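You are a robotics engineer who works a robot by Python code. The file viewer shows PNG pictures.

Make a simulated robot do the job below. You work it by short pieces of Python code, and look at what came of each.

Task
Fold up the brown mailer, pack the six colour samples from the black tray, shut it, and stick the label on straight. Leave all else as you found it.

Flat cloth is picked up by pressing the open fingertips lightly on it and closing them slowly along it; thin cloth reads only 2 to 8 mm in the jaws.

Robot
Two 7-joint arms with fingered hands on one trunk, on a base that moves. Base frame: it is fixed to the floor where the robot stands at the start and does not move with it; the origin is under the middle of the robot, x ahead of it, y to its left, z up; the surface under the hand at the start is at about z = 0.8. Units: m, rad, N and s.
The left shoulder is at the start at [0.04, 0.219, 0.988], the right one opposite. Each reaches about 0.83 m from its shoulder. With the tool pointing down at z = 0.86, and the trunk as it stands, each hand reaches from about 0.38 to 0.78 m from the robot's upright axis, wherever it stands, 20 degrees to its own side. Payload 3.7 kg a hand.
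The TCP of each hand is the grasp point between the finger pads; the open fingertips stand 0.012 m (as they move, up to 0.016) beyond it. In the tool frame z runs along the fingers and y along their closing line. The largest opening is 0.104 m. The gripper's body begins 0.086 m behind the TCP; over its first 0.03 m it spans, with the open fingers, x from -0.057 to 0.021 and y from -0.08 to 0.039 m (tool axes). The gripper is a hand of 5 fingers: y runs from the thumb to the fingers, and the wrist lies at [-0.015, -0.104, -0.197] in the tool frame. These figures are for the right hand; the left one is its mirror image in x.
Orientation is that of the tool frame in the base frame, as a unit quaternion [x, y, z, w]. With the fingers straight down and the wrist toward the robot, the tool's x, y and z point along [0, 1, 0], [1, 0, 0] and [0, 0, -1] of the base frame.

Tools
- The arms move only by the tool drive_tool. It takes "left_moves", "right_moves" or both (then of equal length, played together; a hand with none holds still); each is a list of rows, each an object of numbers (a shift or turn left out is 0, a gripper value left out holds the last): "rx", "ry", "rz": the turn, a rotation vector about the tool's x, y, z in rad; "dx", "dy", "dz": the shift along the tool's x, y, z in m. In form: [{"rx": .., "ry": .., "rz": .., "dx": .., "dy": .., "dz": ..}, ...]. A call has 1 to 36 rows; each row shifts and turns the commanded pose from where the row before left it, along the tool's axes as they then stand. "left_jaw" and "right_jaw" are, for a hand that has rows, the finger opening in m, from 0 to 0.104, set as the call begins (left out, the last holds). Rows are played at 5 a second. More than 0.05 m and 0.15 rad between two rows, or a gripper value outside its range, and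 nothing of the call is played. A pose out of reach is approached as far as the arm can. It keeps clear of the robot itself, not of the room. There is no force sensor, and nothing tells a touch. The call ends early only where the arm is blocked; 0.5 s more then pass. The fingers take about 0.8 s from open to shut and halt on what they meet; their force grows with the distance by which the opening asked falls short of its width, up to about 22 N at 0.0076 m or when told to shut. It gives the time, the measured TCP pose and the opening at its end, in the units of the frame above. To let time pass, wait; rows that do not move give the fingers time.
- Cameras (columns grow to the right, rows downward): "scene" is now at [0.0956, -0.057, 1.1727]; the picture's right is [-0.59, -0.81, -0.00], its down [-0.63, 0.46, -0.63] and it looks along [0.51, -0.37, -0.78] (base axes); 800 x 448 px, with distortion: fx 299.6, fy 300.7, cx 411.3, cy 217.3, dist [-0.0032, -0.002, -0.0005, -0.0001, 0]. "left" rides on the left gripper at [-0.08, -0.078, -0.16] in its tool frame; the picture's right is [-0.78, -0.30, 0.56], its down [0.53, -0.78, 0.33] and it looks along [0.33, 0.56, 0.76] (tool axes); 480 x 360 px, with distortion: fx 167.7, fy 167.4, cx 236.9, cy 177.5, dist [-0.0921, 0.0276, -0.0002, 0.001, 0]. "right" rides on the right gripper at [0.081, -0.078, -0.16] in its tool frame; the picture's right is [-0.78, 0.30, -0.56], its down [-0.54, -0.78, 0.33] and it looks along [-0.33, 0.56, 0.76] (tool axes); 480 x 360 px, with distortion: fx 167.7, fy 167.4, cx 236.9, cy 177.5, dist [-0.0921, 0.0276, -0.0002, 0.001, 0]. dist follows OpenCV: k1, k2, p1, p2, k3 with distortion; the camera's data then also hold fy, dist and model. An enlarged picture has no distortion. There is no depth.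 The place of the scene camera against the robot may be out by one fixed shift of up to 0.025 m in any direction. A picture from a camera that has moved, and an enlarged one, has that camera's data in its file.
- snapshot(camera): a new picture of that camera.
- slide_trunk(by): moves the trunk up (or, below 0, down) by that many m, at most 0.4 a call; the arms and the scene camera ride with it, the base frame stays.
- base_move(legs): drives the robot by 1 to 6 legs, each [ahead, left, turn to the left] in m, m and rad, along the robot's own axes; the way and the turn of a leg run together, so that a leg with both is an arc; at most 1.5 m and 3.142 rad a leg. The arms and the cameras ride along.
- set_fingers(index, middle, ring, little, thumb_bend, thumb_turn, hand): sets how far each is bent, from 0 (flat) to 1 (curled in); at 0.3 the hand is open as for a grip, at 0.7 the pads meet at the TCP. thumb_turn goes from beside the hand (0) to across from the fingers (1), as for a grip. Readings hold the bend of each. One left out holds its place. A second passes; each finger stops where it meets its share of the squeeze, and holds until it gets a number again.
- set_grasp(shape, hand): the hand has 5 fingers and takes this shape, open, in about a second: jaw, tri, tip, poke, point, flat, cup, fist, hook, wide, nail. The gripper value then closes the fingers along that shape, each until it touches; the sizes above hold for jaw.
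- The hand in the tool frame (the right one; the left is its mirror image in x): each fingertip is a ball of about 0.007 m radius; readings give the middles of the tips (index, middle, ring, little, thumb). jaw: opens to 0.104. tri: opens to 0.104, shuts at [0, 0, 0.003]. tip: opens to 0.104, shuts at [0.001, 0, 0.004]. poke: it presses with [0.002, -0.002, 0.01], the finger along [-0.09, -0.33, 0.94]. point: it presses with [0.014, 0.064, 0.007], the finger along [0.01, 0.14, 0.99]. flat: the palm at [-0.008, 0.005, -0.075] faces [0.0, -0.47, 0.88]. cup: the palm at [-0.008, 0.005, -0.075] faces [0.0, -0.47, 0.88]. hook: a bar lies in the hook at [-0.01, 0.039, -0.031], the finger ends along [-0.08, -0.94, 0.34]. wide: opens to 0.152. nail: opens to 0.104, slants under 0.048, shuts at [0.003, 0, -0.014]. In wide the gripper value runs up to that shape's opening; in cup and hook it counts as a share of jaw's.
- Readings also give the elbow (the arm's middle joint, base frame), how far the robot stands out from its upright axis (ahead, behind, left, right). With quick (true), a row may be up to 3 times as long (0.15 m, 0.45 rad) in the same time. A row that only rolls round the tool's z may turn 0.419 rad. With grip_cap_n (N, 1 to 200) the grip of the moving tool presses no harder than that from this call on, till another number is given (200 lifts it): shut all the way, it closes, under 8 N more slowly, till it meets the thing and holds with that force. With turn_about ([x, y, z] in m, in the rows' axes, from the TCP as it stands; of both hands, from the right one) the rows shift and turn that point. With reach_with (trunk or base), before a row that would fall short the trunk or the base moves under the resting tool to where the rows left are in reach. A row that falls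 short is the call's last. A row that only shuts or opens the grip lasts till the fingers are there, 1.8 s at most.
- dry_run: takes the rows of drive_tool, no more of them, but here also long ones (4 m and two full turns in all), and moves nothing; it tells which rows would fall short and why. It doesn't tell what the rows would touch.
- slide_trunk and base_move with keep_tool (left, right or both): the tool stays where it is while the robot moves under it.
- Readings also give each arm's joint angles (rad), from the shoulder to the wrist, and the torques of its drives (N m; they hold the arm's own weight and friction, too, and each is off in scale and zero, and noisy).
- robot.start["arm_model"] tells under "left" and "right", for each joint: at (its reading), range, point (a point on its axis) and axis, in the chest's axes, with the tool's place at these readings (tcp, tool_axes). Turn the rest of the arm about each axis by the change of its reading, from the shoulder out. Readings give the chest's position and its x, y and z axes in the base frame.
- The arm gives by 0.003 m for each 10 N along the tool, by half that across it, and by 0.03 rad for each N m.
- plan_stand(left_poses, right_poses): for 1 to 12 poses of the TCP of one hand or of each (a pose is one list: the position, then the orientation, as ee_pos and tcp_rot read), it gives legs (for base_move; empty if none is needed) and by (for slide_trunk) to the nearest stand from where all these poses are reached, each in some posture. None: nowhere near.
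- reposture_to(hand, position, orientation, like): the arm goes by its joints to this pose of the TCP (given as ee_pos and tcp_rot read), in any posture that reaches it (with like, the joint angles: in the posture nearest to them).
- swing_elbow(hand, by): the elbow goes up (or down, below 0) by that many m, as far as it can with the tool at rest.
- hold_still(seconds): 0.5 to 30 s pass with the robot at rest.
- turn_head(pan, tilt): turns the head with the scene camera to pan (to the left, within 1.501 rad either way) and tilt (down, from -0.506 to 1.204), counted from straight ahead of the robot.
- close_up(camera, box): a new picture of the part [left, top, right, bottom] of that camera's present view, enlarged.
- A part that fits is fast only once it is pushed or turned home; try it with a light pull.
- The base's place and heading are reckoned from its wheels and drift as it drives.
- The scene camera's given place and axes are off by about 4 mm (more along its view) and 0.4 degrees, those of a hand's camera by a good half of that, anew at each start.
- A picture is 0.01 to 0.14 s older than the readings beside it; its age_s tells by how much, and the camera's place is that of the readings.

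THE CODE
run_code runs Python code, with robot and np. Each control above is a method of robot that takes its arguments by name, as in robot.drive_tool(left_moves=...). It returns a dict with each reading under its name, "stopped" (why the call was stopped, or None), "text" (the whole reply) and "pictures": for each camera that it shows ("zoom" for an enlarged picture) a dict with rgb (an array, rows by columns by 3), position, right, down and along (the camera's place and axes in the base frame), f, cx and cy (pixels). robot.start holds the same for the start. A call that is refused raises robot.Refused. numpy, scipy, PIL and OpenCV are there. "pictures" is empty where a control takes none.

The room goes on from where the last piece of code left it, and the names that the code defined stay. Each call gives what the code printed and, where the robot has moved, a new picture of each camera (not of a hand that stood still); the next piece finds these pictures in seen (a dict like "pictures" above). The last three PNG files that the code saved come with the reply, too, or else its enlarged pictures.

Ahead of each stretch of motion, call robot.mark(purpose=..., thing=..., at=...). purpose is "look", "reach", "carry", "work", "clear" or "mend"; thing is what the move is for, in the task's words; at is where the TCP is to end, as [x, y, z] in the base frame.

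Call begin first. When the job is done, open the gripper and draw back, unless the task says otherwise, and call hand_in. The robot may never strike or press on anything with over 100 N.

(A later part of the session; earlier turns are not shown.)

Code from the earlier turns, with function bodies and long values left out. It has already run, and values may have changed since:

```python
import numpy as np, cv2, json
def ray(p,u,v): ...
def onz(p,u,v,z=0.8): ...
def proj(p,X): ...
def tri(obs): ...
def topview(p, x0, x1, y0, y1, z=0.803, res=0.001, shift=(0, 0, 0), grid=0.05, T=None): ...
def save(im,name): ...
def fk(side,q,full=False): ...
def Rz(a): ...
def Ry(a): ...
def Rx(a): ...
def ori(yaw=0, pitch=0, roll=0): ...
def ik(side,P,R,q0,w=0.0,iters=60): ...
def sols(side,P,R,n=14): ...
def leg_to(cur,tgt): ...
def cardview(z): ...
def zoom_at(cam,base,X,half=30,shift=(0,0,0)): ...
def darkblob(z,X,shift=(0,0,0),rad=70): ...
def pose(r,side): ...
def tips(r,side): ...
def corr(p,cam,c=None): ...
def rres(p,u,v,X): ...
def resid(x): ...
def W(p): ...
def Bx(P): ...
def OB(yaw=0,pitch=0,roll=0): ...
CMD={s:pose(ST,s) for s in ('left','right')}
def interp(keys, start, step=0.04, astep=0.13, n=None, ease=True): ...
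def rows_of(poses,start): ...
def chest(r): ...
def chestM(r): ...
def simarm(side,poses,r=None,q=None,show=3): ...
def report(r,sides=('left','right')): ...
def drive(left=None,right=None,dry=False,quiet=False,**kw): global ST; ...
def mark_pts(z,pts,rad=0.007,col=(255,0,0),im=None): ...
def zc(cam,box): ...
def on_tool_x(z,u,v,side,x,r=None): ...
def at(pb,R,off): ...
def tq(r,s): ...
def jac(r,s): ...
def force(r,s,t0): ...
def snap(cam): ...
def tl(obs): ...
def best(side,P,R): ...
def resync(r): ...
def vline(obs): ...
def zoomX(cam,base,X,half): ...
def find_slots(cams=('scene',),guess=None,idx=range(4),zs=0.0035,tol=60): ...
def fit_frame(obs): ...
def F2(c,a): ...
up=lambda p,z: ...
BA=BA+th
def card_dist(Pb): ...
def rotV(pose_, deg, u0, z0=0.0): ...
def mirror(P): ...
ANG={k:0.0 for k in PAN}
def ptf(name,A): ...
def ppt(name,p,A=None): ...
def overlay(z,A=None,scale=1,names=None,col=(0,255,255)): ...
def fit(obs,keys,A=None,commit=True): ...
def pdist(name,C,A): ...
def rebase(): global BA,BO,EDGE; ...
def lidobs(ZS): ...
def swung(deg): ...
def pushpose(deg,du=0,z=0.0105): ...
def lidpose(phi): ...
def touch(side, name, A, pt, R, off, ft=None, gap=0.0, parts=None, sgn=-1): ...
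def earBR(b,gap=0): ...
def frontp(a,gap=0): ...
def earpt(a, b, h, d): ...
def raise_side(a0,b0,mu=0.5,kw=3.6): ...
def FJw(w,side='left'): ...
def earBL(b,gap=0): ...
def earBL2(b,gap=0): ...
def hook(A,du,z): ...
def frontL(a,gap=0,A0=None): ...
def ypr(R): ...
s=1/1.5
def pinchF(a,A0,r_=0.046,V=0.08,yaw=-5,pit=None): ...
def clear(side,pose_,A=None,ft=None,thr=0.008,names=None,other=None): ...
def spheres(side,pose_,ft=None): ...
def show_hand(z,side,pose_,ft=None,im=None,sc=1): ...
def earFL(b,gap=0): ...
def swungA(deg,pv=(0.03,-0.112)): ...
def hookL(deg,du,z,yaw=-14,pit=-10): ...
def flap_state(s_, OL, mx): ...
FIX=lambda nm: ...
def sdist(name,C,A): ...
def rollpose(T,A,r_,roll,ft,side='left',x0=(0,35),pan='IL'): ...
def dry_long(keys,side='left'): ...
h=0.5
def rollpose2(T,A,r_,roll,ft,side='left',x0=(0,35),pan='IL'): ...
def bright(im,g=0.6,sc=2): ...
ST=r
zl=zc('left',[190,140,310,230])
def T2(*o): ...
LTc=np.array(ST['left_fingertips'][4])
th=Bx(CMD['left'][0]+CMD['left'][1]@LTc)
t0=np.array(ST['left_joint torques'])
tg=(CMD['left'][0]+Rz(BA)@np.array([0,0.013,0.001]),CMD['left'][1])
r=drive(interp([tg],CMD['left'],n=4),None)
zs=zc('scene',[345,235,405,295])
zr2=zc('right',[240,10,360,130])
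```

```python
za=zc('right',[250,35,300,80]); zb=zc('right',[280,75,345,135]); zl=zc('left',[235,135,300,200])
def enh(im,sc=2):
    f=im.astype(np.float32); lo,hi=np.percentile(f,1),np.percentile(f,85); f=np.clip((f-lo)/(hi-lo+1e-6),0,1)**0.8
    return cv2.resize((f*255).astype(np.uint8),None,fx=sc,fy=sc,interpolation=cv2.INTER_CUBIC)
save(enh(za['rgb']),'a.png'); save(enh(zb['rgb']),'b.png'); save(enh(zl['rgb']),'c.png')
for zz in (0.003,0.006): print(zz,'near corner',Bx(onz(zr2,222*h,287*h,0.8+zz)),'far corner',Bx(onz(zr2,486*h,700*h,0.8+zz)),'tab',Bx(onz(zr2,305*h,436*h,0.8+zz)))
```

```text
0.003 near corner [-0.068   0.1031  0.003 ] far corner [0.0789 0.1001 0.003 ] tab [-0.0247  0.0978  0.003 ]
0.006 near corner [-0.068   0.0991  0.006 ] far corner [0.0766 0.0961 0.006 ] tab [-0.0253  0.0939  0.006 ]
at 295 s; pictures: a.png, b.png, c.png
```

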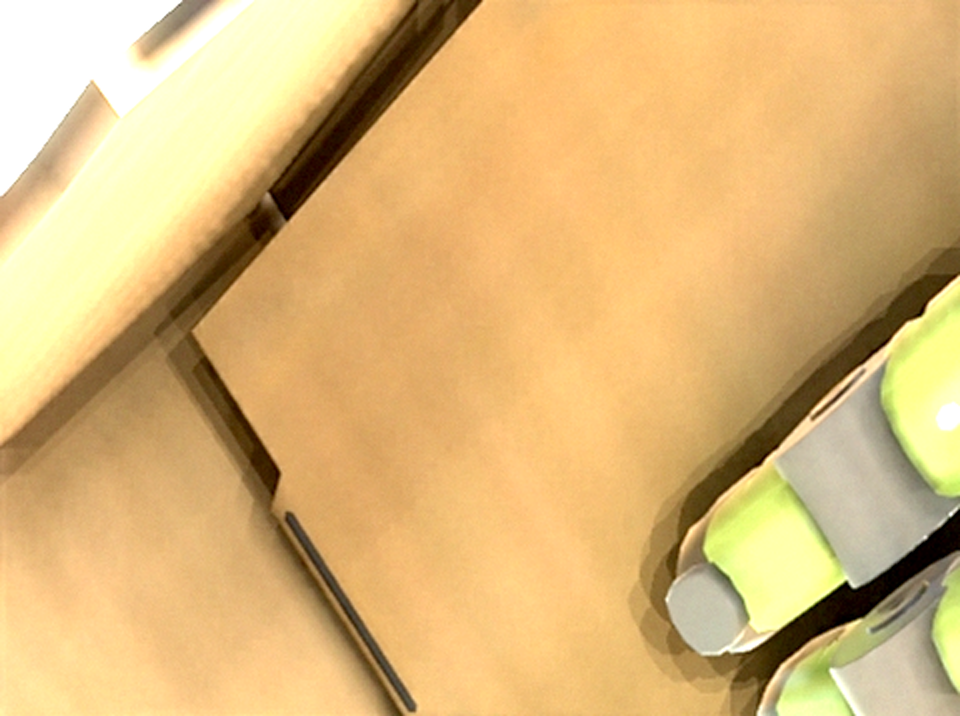

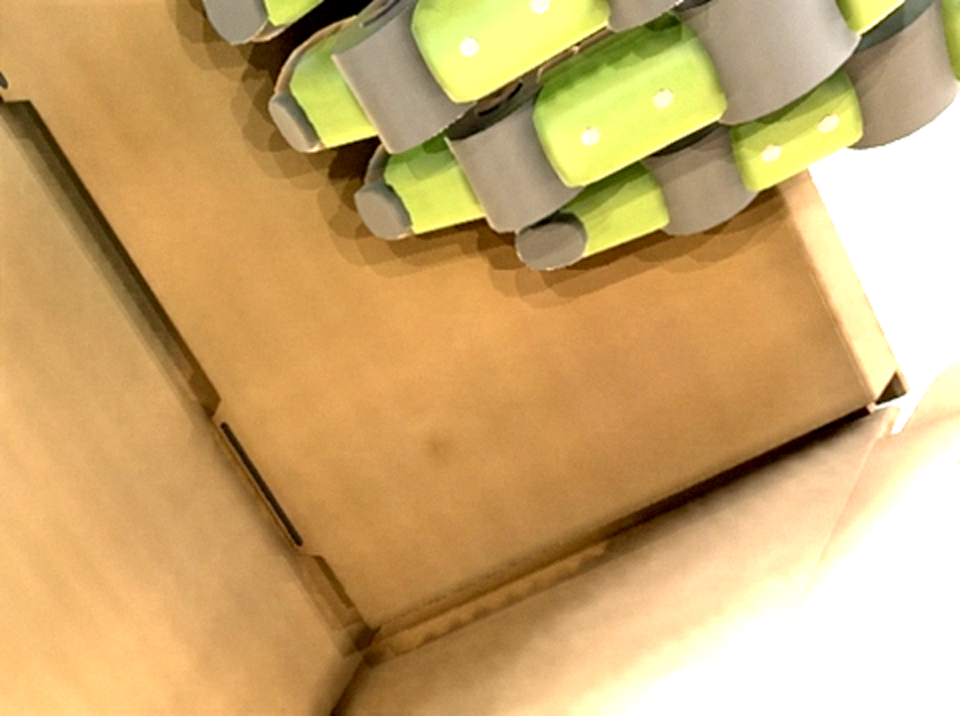

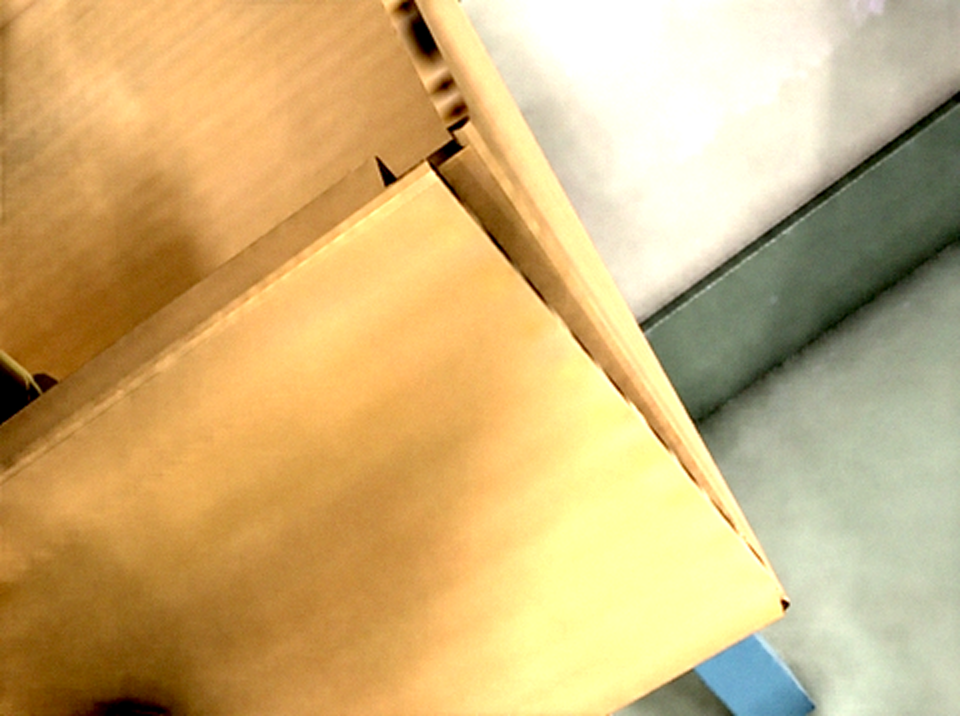

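```python
robot.mark(purpose='work',thing='left inner wall: ease the tabs over the base to the slots',at=W((-0.01,0.13,0.04)).tolist())
r=robot.set_fingers(index=0.40,middle=0.40,ring=0.40,little=0.40,hand='left'); ST=r; report(r,('left',)); print(r['left_fingertips'],r['left_bend'])
ftn=r['left_fingertips']; LTc=np.array(ftn[4])
tg=at((-0.010,0.1355,0.044),OB(-90,-21,0),LTc)
print([Bx(tg[0]+tg[1]@np.array(f)).round(4).tolist() for f in ftn]); print(clear('left',tg,dict(ANG,OL=90,TL=85,IL=75),ftn,thr=0.012,other=spheres('right',pose(ST,'right'))))
Lq=interp([tg],CMD['left'],step=0.02,astep=0.13); simarm('left',Lq)
zr2=zc('right',[240,10,360,130]); save(bright(zr2['rgb']),'b.png')
```

```text
left tcp [-0.0112  0.1416  0.0358] meas-cmd mm [-2.2  0.7 -2.5] rot [-0.006 -0.    -0.002] w 0.0273 elbow [-0.243  0.45   0.254] q [ 0.68  0.89 -1.06  1.69  1.95 -0.98 -1.33]
   tips [[-0.0175, 0.0973, 0.0459], [-0.0004, 0.0965, 0.0462], [0.016, 0.0977, 0.0494], [0.036, 0.0994, 0.0642], [-0.0128, 0.1379, 0.0383]]
[[-0.0062, 0.0453, 0.0036], [0.0109, 0.0461, 0.0035], [0.0273, 0.0458, 0.0001], [0.0473, 0.0486, -0.0146], [-0.0016, 0.0042, -0.0013]] [0.4, 0.4, 0.4, 0.38, 0.81, 1.0]
[[-0.0146, 0.0989, 0.0247], [0.0025, 0.0981, 0.0245], [0.0189, 0.0972, 0.0278], [0.0389, 0.0893, 0.0405], [-0.01, 0.1355, 0.044]]
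{'FL': ('tip4', 5), 'OL': ('tip4', 0), 'TL': ('th', 9), 'IL': ('tip0', -7), 'table': ('tip1', 18)}
left 0 err 0.0000 marg 0.80 elbow [-0.233  0.451  0.257] card 0.155 [ 0.72  0.89 -1.09  1.71  1.88 -0.98 -1.24]
left 3 err 0.0000 marg 0.68 elbow [-0.194  0.439  0.276] card 0.203 [ 0.91  0.82 -1.26  1.83  1.49 -1.09 -0.81]
left 6 err 0.0000 marg 0.66 elbow [-0.156  0.41   0.284] card 0.224 [ 1.03  0.69 -1.37  1.85  1.28 -1.3  -0.55]
at 297 s; pictures: scene, left, b.png
```

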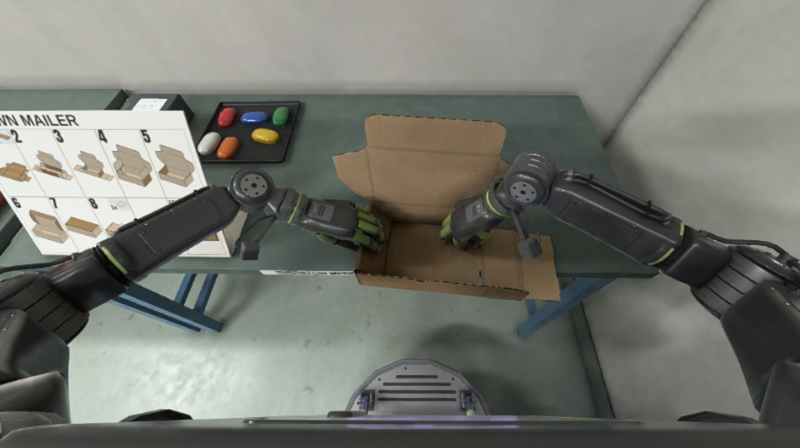

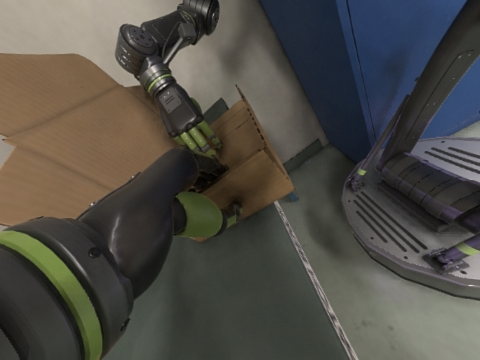

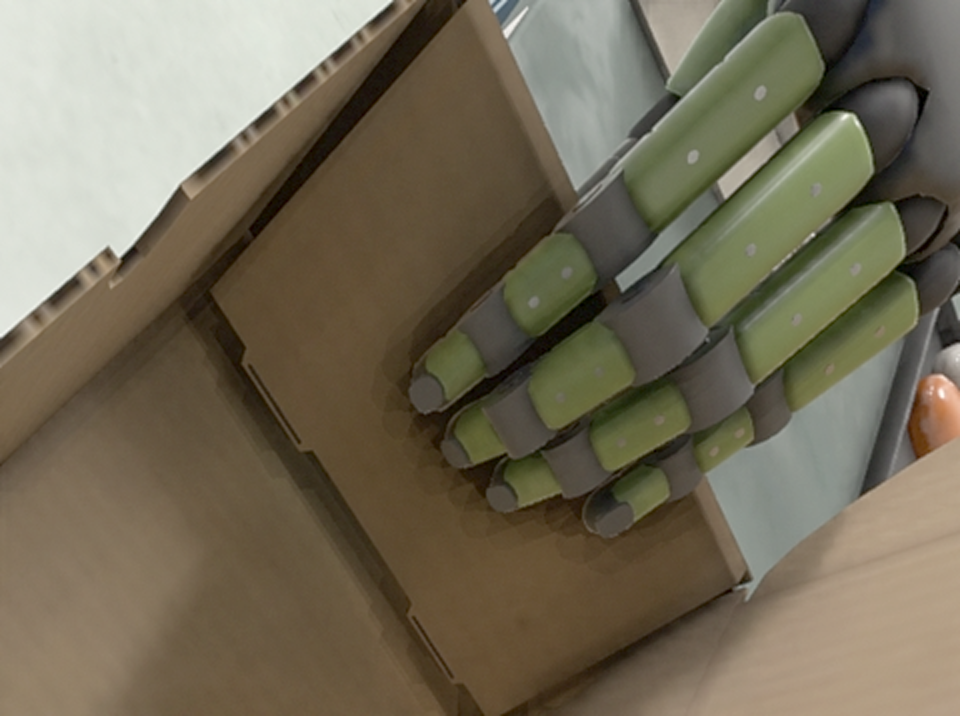

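```python
tg=at((-0.009,0.133,0.052),OB(-90,-21,0),LTc)
Lq=interp([tg],CMD['left'],step=0.02,astep=0.14)
robot.mark(purpose='work',thing='left inner wall: press it out against the ears',at=tg[0].tolist())
r=drive(Lq,None)
tg2=at((-0.009,0.135,0.052),OB(-90,-10,0),LTc)
r=drive(interp([tg2],CMD['left'],n=5,ease=False),None,left_jaw=0.0); print(r['left_fingertips'],r['left_bend'])
zs=zc('scene',[345,235,405,295]); save(bright(zs['rgb'],0.6,1.5),'a.png')
zr2=zc('right',[240,10,360,130]); save(bright(zr2['rgb']),'b.png')
```

```text
t 298.4
left tcp [-0.0076  0.1374  0.0509] meas-cmd mm [-0.2  0.  -1.4] rot [-0.004 -0.004 -0.   ] w 0.0255 elbow [-0.156  0.412  0.286] q [ 1.03  0.7  -1.36  1.87  1.28 -1.3  -0.54]
   tips [[-0.0146, 0.0992, 0.0321], [0.0036, 0.0991, 0.0306], [0.021, 0.0957, 0.0343], [0.0354, 0.0892, 0.0475], [-0.0093, 0.1357, 0.0497]]
t 299.8
left tcp [-0.0085  0.1388  0.0512] meas-cmd mm [-1.1 -0.5 -0.2] rot [-0.003 -0.007  0.001] w 0.0361 elbow [-0.185  0.434  0.283] q [ 0.96  0.8  -1.28  1.87  1.42 -1.15 -0.71]
   tips [[-0.0142, 0.101, 0.0401], [0.0028, 0.0988, 0.0405], [0.0187, 0.1017, 0.0454], [0.0343, 0.0986, 0.056], [-0.0099, 0.1408, 0.0508]]
[[-0.0058, 0.0392, 0.0044], [0.0112, 0.0413, 0.0038], [0.0272, 0.0376, -0.0004], [0.0428, 0.0389, -0.0113], [-0.0014, -0.0019, 0.0007]] [0.45, 0.44, 0.47, 0.48, 0.74, 1.0]
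at 301 s; pictures: scene, left, a.png, b.png
```

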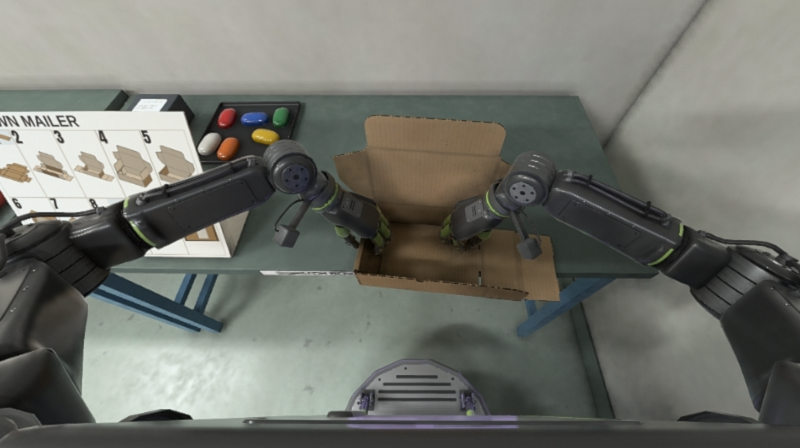

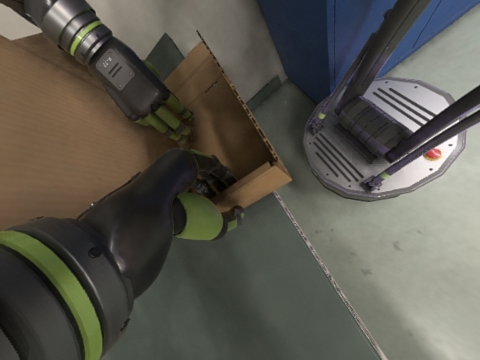

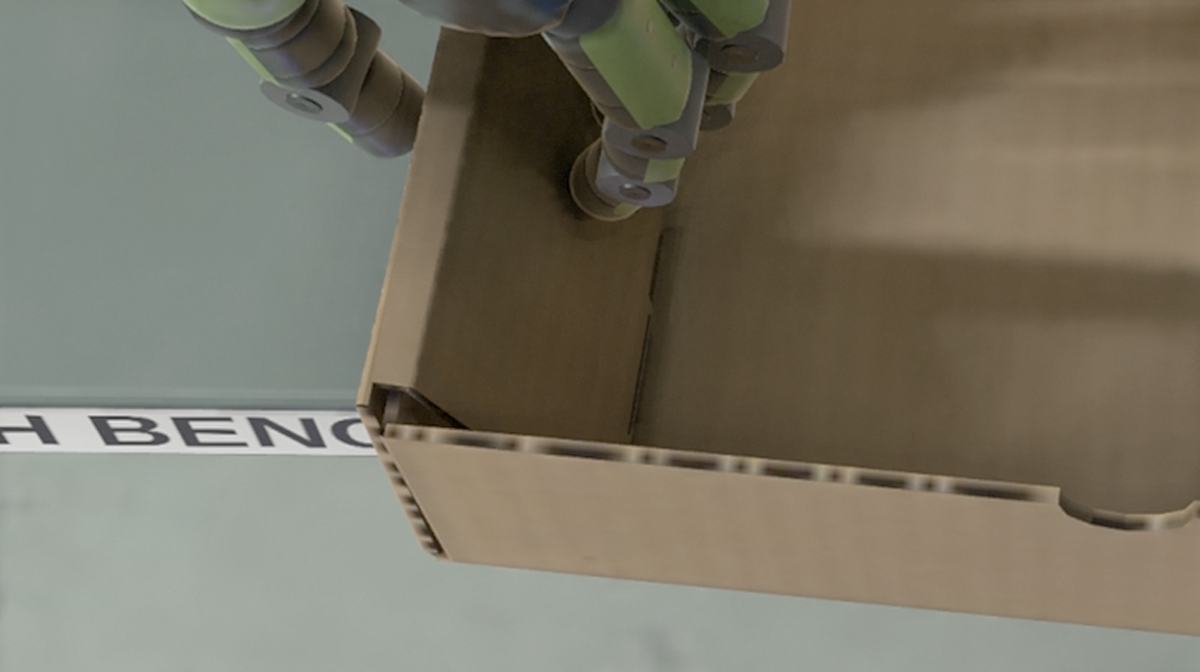

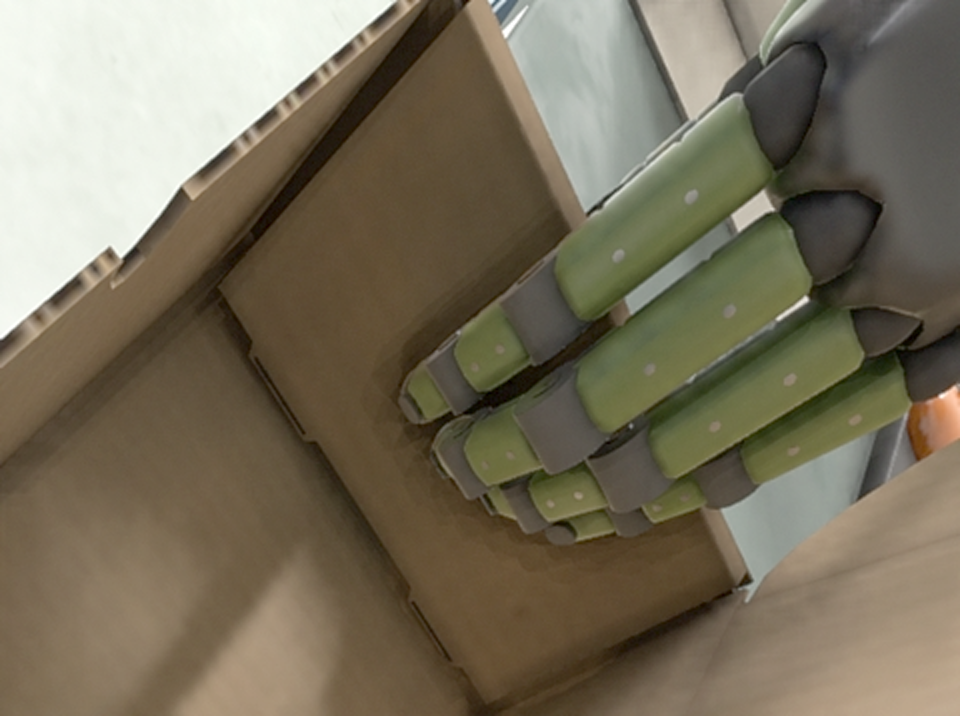

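```python
t0=np.array(ST['left_joint torques'])
tg=(CMD['left'][0]+Rz(BA)@np.array([0,0.012,0.009]),CMD['left'][1])
robot.mark(purpose='work',thing='left inner wall: press it out against the ears',at=tg[0].tolist())
r=drive(interp([tg],CMD['left'],n=5),None); print(r['left_fingertips'],r['left_bend']); print('dF',force(r,'left',t0)@Rz(BA)); report(r,('right',))
zs=zc('scene',[345,235,405,295]); save(bright(zs['rgb'],0.6,1.5),'a.png')
zr2=zc('right',[240,10,360,130]); save(bright(zr2['rgb']),'b.png')
```

```text
t 302.0
left tcp [-0.0087  0.1481  0.0591] meas-cmd mm [-1.3 -3.3 -1.3] rot [-0.007 -0.009  0.   ] w 0.0384 elbow [-0.19   0.44   0.289] q [ 0.96  0.83 -1.26  1.88  1.45 -1.16 -0.73]
   tips [[-0.0142, 0.1076, 0.0474], [0.0029, 0.1066, 0.0484], [0.0192, 0.1074, 0.0525], [0.0341, 0.1079, 0.0641], [-0.0101, 0.1501, 0.0587]]
[[-0.0057, 0.0419, 0.0047], [0.0114, 0.0427, 0.0037], [0.0278, 0.0413, 0.0], [0.0428, 0.0389, -0.0113], [-0.0014, -0.0019, 0.0007]] [0.43, 0.42, 0.44, 0.48, 0.75, 1.0]
dF [-5.7671  7.2987  3.2   ]
right tcp [ 0.0302 -0.1051  0.0268] meas-cmd mm [3.3 6.5 9.8] rot [ 0.026 -0.009  0.013] w 0.0058 elbow [-0.127 -0.403  0.235] q [ 0.78  0.68 -1.11  1.86  1.08 -1.29 -0.62]
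   tips [[0.0233, -0.0836, 0.0125], [0.0368, -0.0589, 0.0108], [0.0523, -0.0453, 0.0118], [0.0603, -0.1048, 0.0585], [0.0252, -0.098, 0.0259]]
at 303 s; pictures: scene, left, a.png, b.png
```

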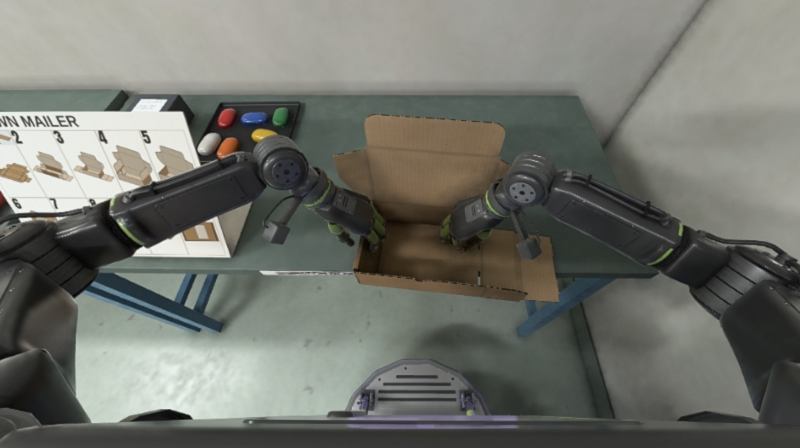

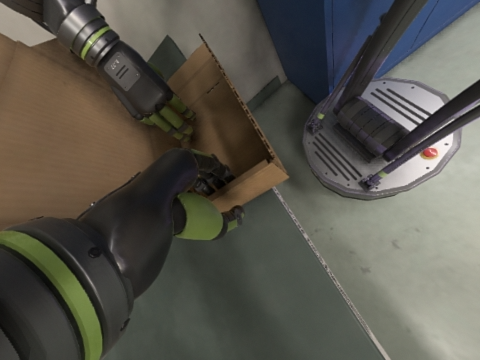

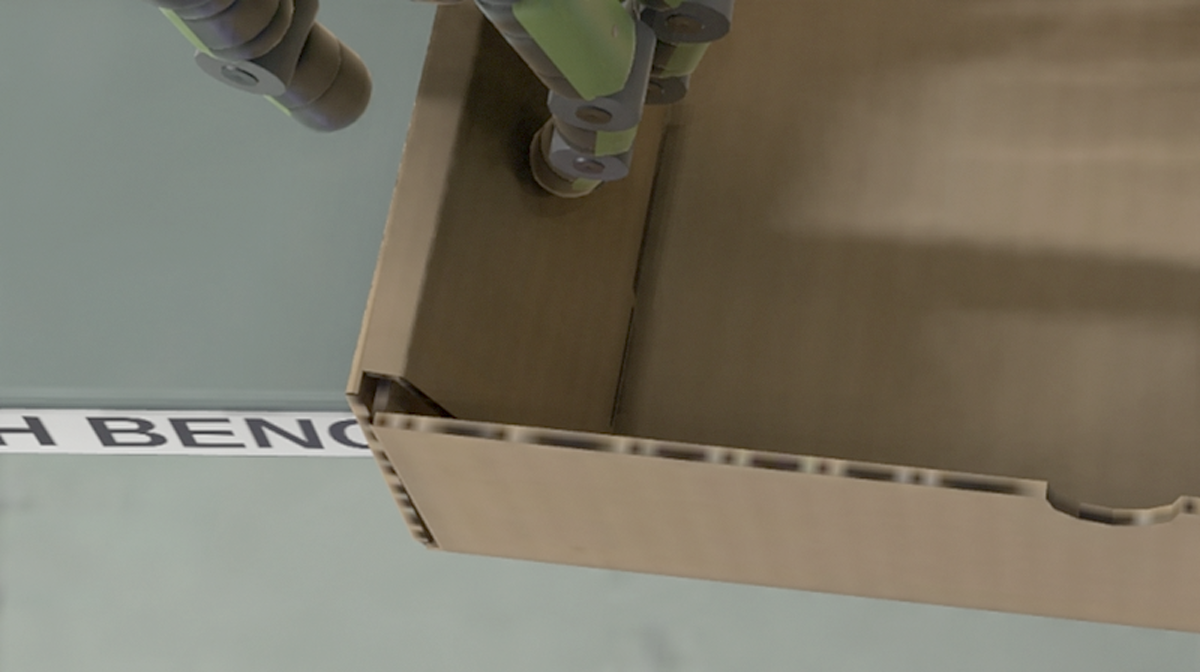

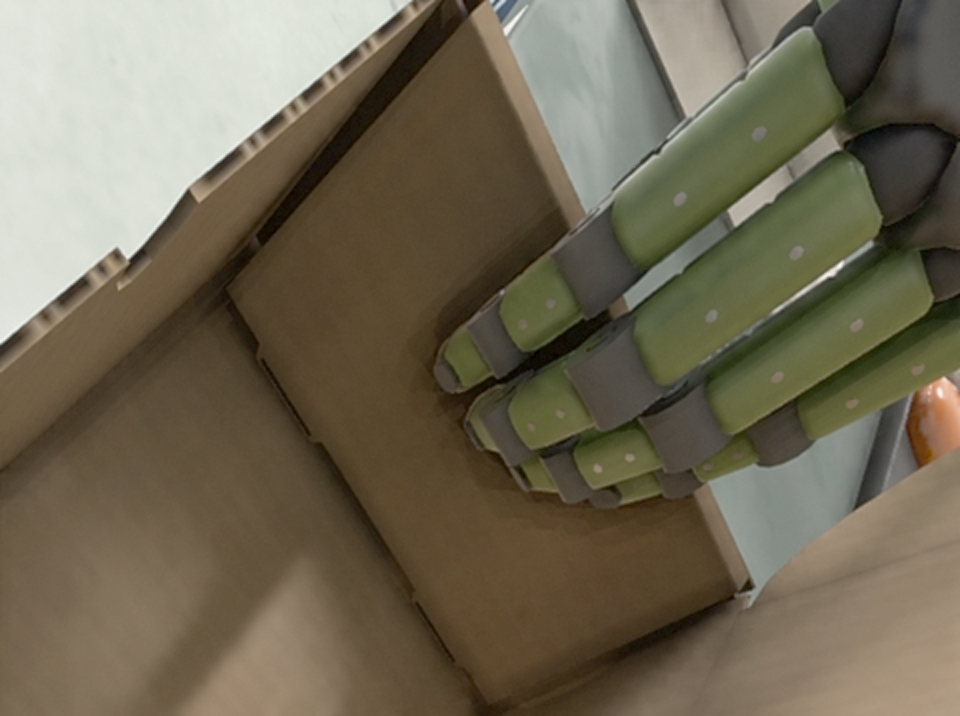

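```python
ftn=ST['left_fingertips']; LMc=np.array(ftn[1])
K=[at((0.006,0.096,0.042),OB(-90,-5,0),LMc),at((0.010,0.088,0.022),OB(-90,1,0),LMc)]
robot.mark(purpose='work',thing='left inner wall: grip it low down',at=K[-1][0].tolist())
r=drive(interp(K,CMD['left'],step=0.012),None)
F38=FJw(0.038); LT38=np.array(F38[4])
p1=at((-0.001,0.1365,0.0165),OB(-90,1,0),LT38)
print(clear('left',p1,dict(ANG,OL=90,TL=88,IL=71),F38,thr=0.008,other=spheres('right',pose(ST,'right'))))
r=drive(interp([p1],CMD['left'],n=3,ease=False)+[p1],None,left_jaw=0.038); print(r['left_fingertips'],r['left_bend'])
zs=zc('scene',[345,235,405,295]); save(bright(zs['rgb'],0.6,1.5),'a.png')
zr2=zc('right',[240,10,360,130]); save(bright(zr2['rgb']),'b.png')
```

```text
t 304.1
left tcp [-0.002   0.1334  0.0245] meas-cmd mm [-0.6  2.7 -0.5] rot [-0.002 -0.002 -0.   ] w 0.0341 elbow [-0.198  0.437  0.268] q [ 0.86  0.82 -1.25  1.75  1.6  -1.   -0.96]
   tips [[-0.0078, 0.0962, 0.0212], [0.0089, 0.0945, 0.0208], [0.0245, 0.0954, 0.0254], [0.0408, 0.0948, 0.0367], [-0.0031, 0.1364, 0.0224]]
{'base': ('tip1', 6), 'FL': ('tip4', 6), 'OL': ('tip4', 2), 'TL': ('th', 3), 'IL': ('tip1', 3), 'table': ('tip4', 8)}
t 305.4
left tcp [-0.0022  0.1164  0.0194] meas-cmd mm [-1.2  6.9  0.1] rot [ 0.006 -0.003  0.002] w 0.0284 elbow [-0.192  0.425  0.261] q [ 0.86  0.77 -1.26  1.74  1.55 -0.99 -0.91]
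   tips [[-0.008, 0.0864, 0.0158], [0.0085, 0.0861, 0.0154], [0.0244, 0.0871, 0.0202], [0.0404, 0.0884, 0.0325], [-0.0023, 0.1345, 0.0151]]
[[-0.0058, 0.03, 0.0039], [0.0107, 0.0303, 0.0044], [0.0266, 0.0294, -0.0004], [0.0426, 0.0283, -0.0126], [0.0, -0.0181, 0.0041]] [0.52, 0.51, 0.54, 0.56, 0.67, 1.0]
at 306 s; pictures: scene, left, a.png, b.png
```

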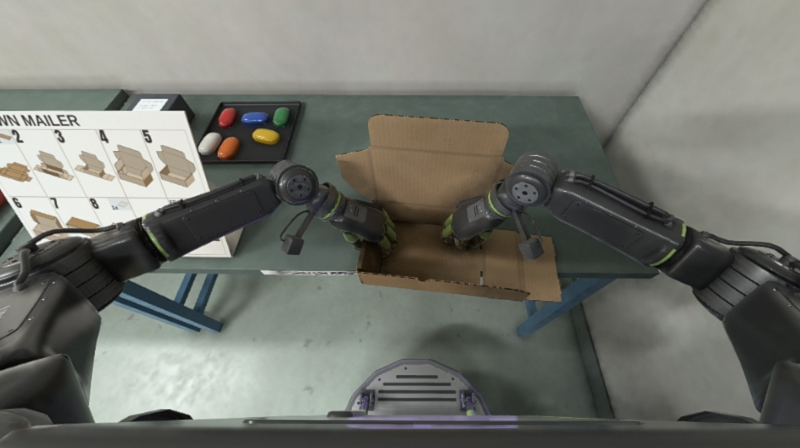

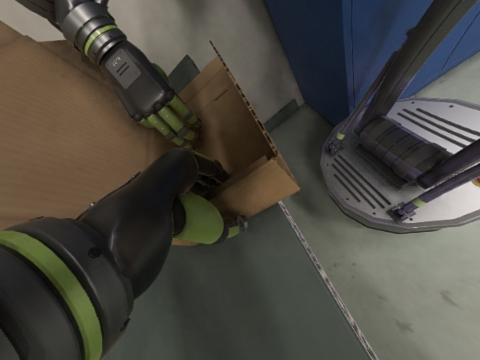

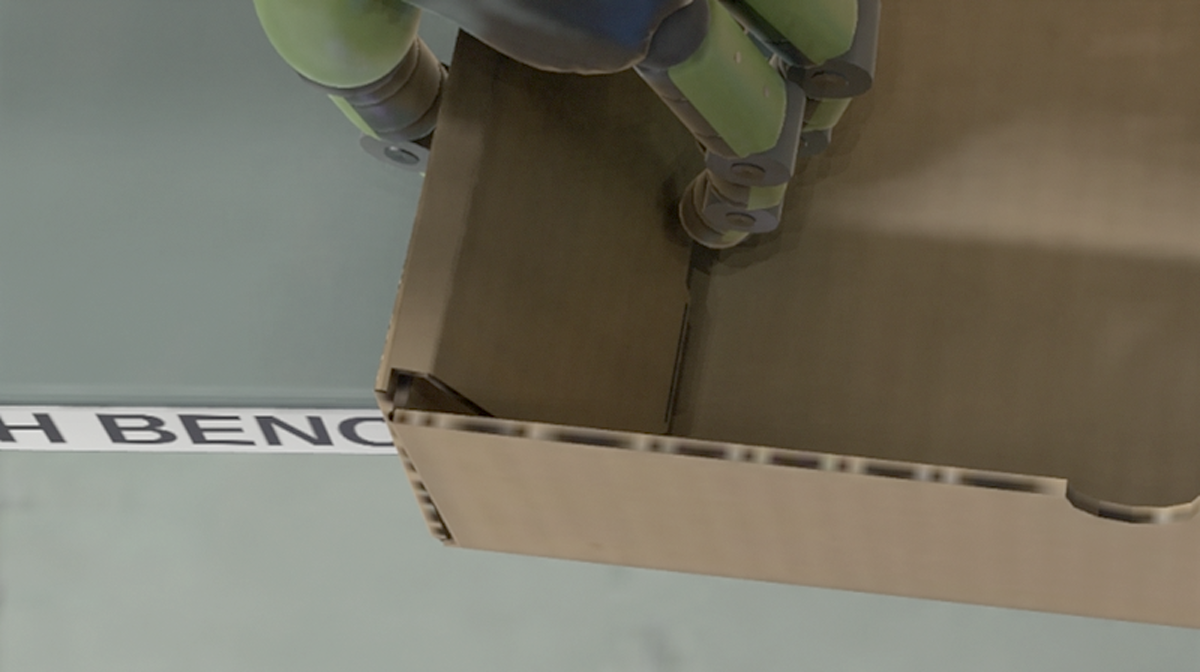

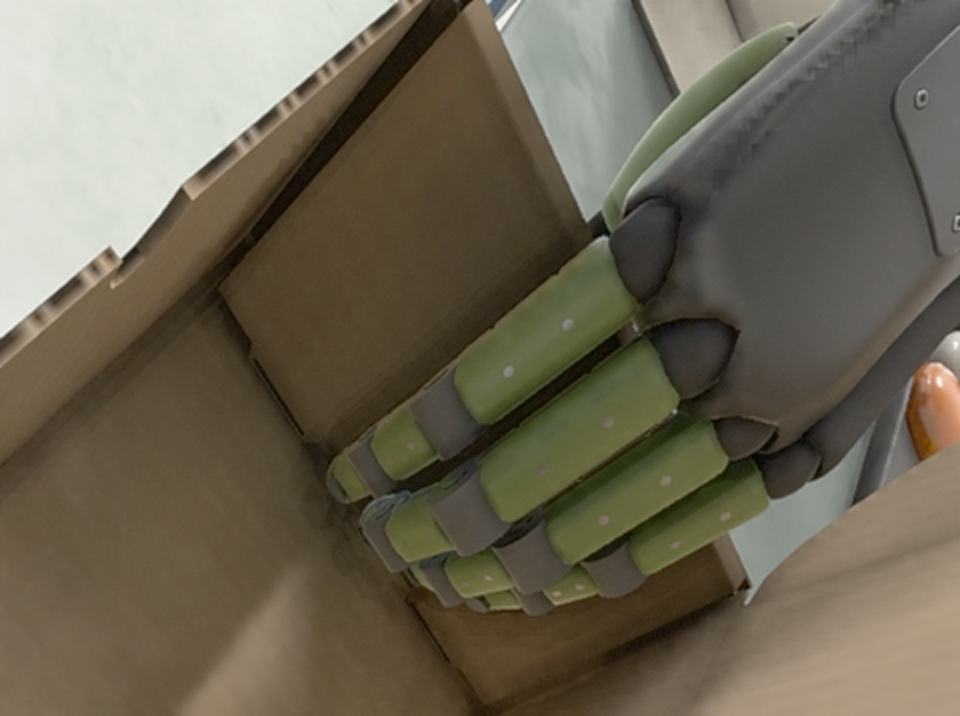

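```python
LTc=np.array([0,-0.014,0.004])
p2=at((-0.001,0.139,0.016),OB(-90,13,0),LTc)
robot.mark(purpose='work',thing='left inner wall: press it out against the ears',at=p2[0].tolist())
r=drive(interp([p2],CMD['left'],n=6,ease=False),None,left_jaw=0.0); print(r['left_fingertips'],r['left_bend']); report(r,('right',))
zs=zc('scene',[345,235,405,295]); save(bright(zs['rgb'],0.6,1.5),'a.png')
zr2=zc('right',[240,10,360,130]); save(bright(zr2['rgb']),'b.png')
```

```text
t 308.0
left tcp [-0.0015  0.1266  0.0191] meas-cmd mm [-0.5  0.3 -3.9] rot [ 0.008 -0.005 -0.009] w 0.0194 elbow [-0.222  0.439  0.25 ] q [ 0.73  0.83 -1.14  1.66  1.83 -0.95 -1.24]
   tips [[-0.0077, 0.1078, 0.0204], [0.0098, 0.1054, 0.0208], [0.025, 0.1059, 0.0245], [0.04, 0.1061, 0.0377], [-0.0019, 0.1314, 0.0178]]
[[-0.006, 0.0187, 0.0028], [0.0115, 0.0209, 0.003], [0.0267, 0.0211, -0.0007], [0.0418, 0.0236, -0.0136], [-0.0004, -0.005, 0.0002]] [0.61, 0.6, 0.6, 0.6, 0.67, 1.0]
right tcp [ 0.0292 -0.1075  0.027 ] meas-cmd mm [ 2.4  4.2 10. ] rot [ 0.03  -0.011  0.008] w 0.0057 elbow [-0.129 -0.406  0.236] q [ 0.77  0.68 -1.1   1.86  1.09 -1.28 -0.63]
   tips [[0.0225, -0.0858, 0.0128], [0.0352, -0.0612, 0.0119], [0.0517, -0.0477, 0.0123], [0.0593, -0.1074, 0.0587], [0.0243, -0.1003, 0.0261]]
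at 308 s; pictures: scene, left, a.png, b.png
```

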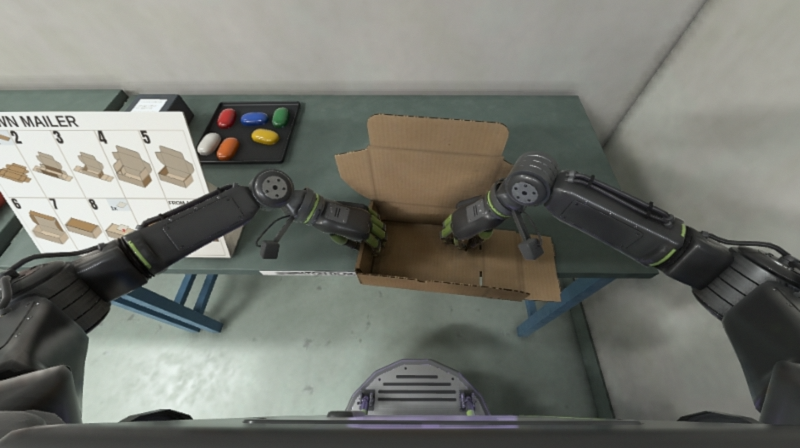

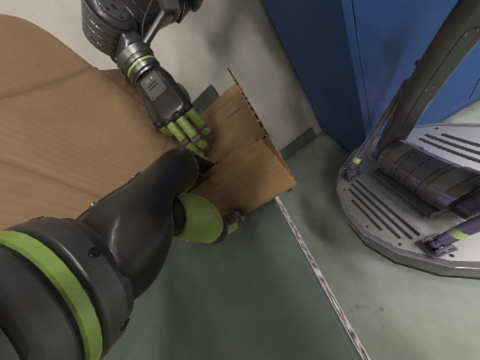

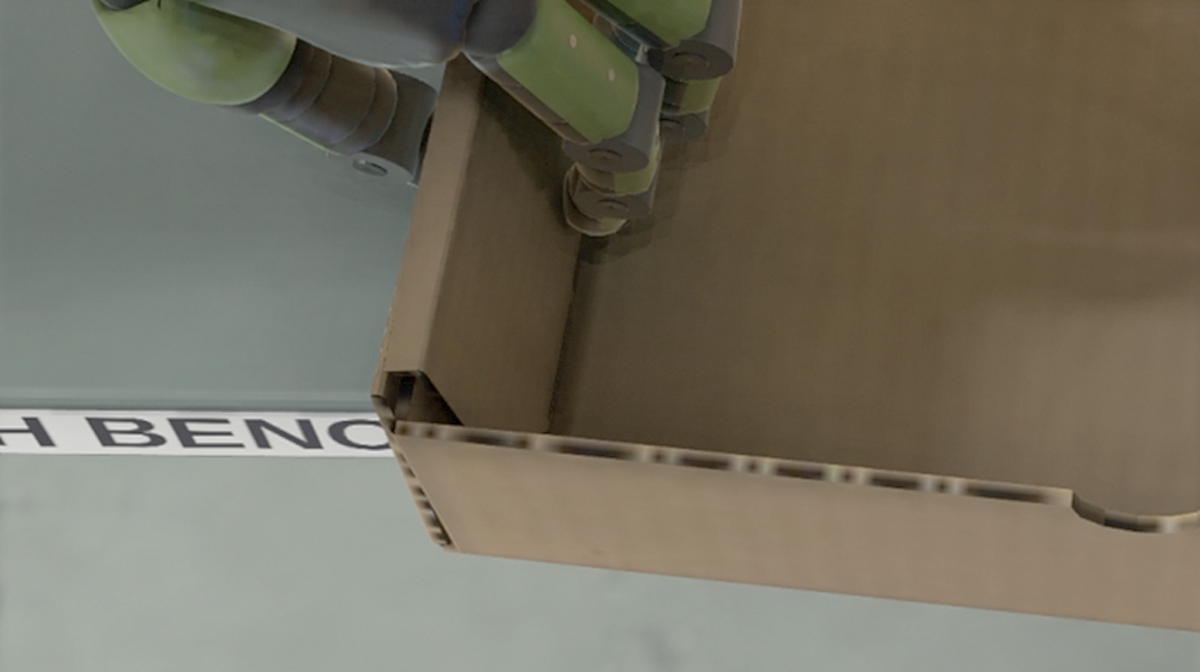

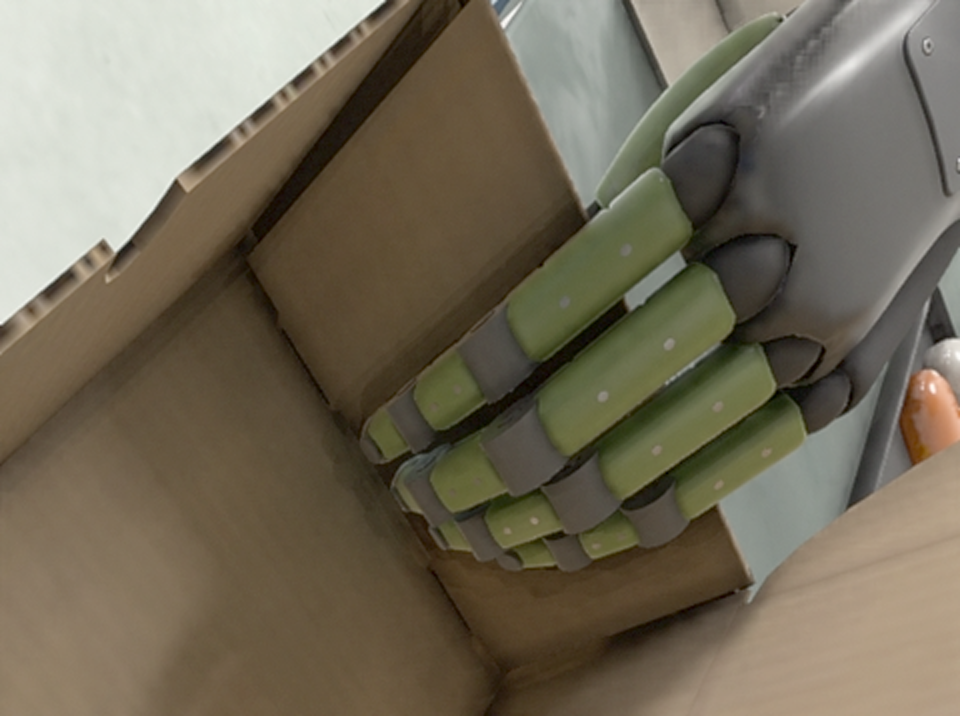

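```python
za=zc('right',[250,35,300,80]); zs=zc('scene',[358,255,385,285])
save(enh(za['rgb']),'a.png'); save(enh(zs['rgb'],1.5),'b.png')
zl=zc('left',[235,125,300,195]); save(enh(zl['rgb']),'c.png')
```

```text
at 308 s; pictures: a.png, b.png, c.png
```

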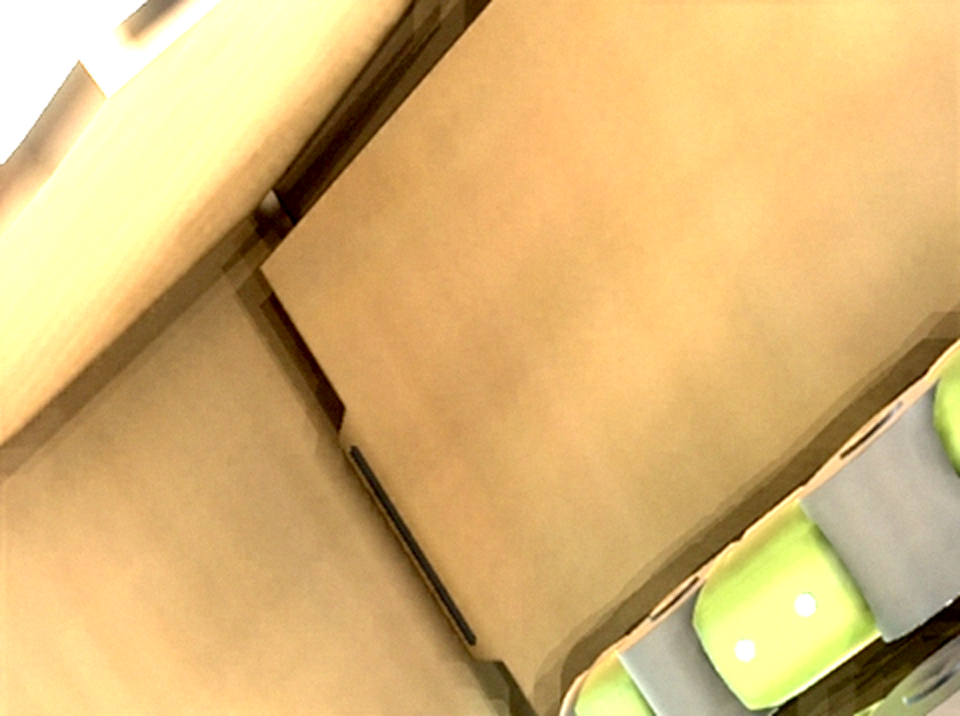

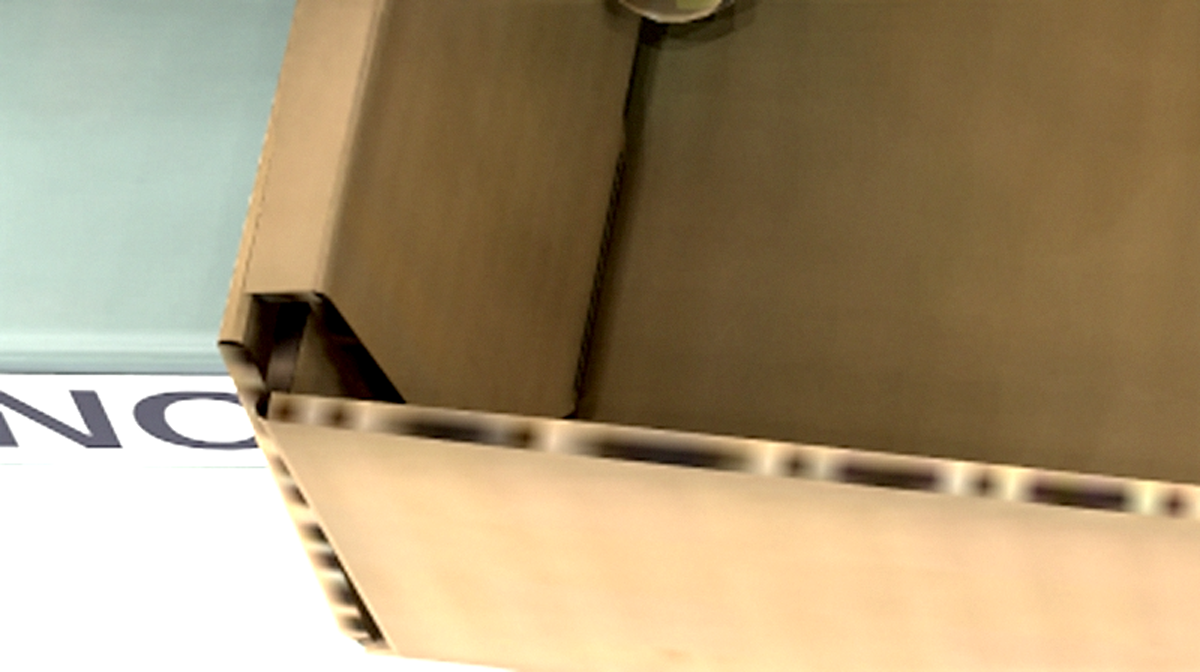

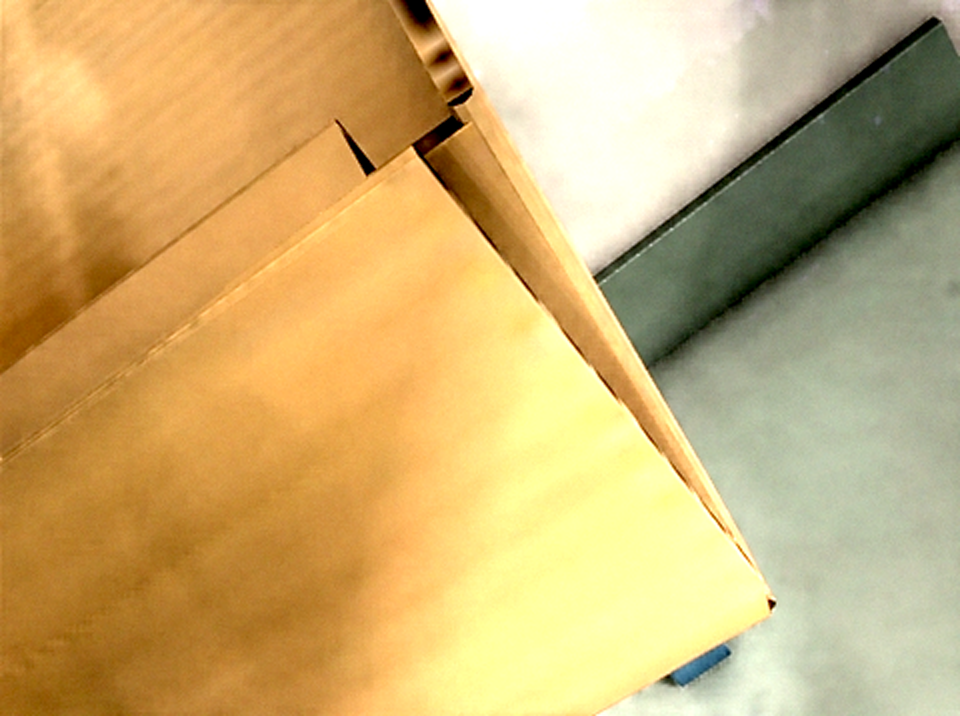

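```python
print('tab far end tip',T2((zs,623,150,s),(za,478,660,h)))
print('strip near inner',T2((zs,320,292,s),(zl,338,121,h)))
print('OL near top',T2((zs,220,343,s),(zl,413,148,h)))
print('OL near bottom',T2((zs,365,648,s),(zl,769,614,h)))
```

```text
tab far end tip (array([-0.0239,  0.1104,  0.0066]), [0.9, 0.9])
strip near inner (array([-0.0711,  0.12  ,  0.0801]), [0.2, 0.2])
OL near top (array([-0.0755,  0.1276,  0.0788]), [0.5, 0.5])
OL near bottom (array([-0.0735,  0.127 ,  0.0022]), [0.4, 0.4])
at 308 s; pictures: none, as the robot has not moved
```

```python
LTc=np.array(ST['left_fingertips'][4]); th=Bx(CMD['left'][0]+CMD['left'][1]@LTc); print(th)
p2=at(th+np.array([0,0.002,-0.002]),OB(-90,21,13),LTc)
robot.mark(purpose='work',thing='left inner wall: press it out against the ears',at=p2[0].tolist())
r=drive(interp([p2],CMD['left'],n=5),None); print(r['left_fingertips'],r['left_bend']); report(r,('right',))
za=zc('right',[250,35,300,80]); zs=zc('scene',[358,255,385,285])
save(enh(za['rgb']),'a.png'); save(enh(zs['rgb'],1.5),'b.png')
zr2=zc('right',[240,10,360,130]); save(bright(zr2['rgb']),'c.png')
```

```text
[-0.0014  0.1311  0.0217]
t 309.3
left tcp [-0.0014  0.1274  0.0199] meas-cmd mm [ 0.1 -1.1 -1.8] rot [0.026 0.008 0.004] w 0.0181 elbow [-0.26   0.454  0.24 ] q [ 0.57  0.89 -1.03  1.72  1.93 -0.81 -1.55]
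   tips [[-0.0081, 0.1089, 0.0221], [0.0082, 0.1076, 0.0264], [0.0225, 0.1088, 0.0334], [0.0369, 0.1098, 0.0477], [-0.0031, 0.1336, 0.0154]]
[[-0.006, 0.0187, 0.0028], [0.0108, 0.0201, 0.0026], [0.0263, 0.0202, -0.0013], [0.0434, 0.0228, -0.0119], [-0.0026, -0.0072, 0.0017]] [0.62, 0.61, 0.61, 0.6, 0.69, 1.0]
right tcp [ 0.0282 -0.1067  0.0279] meas-cmd mm [ 1.4  5.  10.9] rot [ 0.021 -0.007  0.014] w 0.0057 elbow [-0.123 -0.404  0.238] q [ 0.78  0.68 -1.11  1.86  1.08 -1.29 -0.62]
   tips [[0.0213, -0.0852, 0.0135], [0.0347, -0.0609, 0.0125], [0.0503, -0.0468, 0.0126], [0.0584, -0.1061, 0.0595], [0.0233, -0.0995, 0.027]]
at 309 s; pictures: scene, left, a.png, b.png, c.png
```

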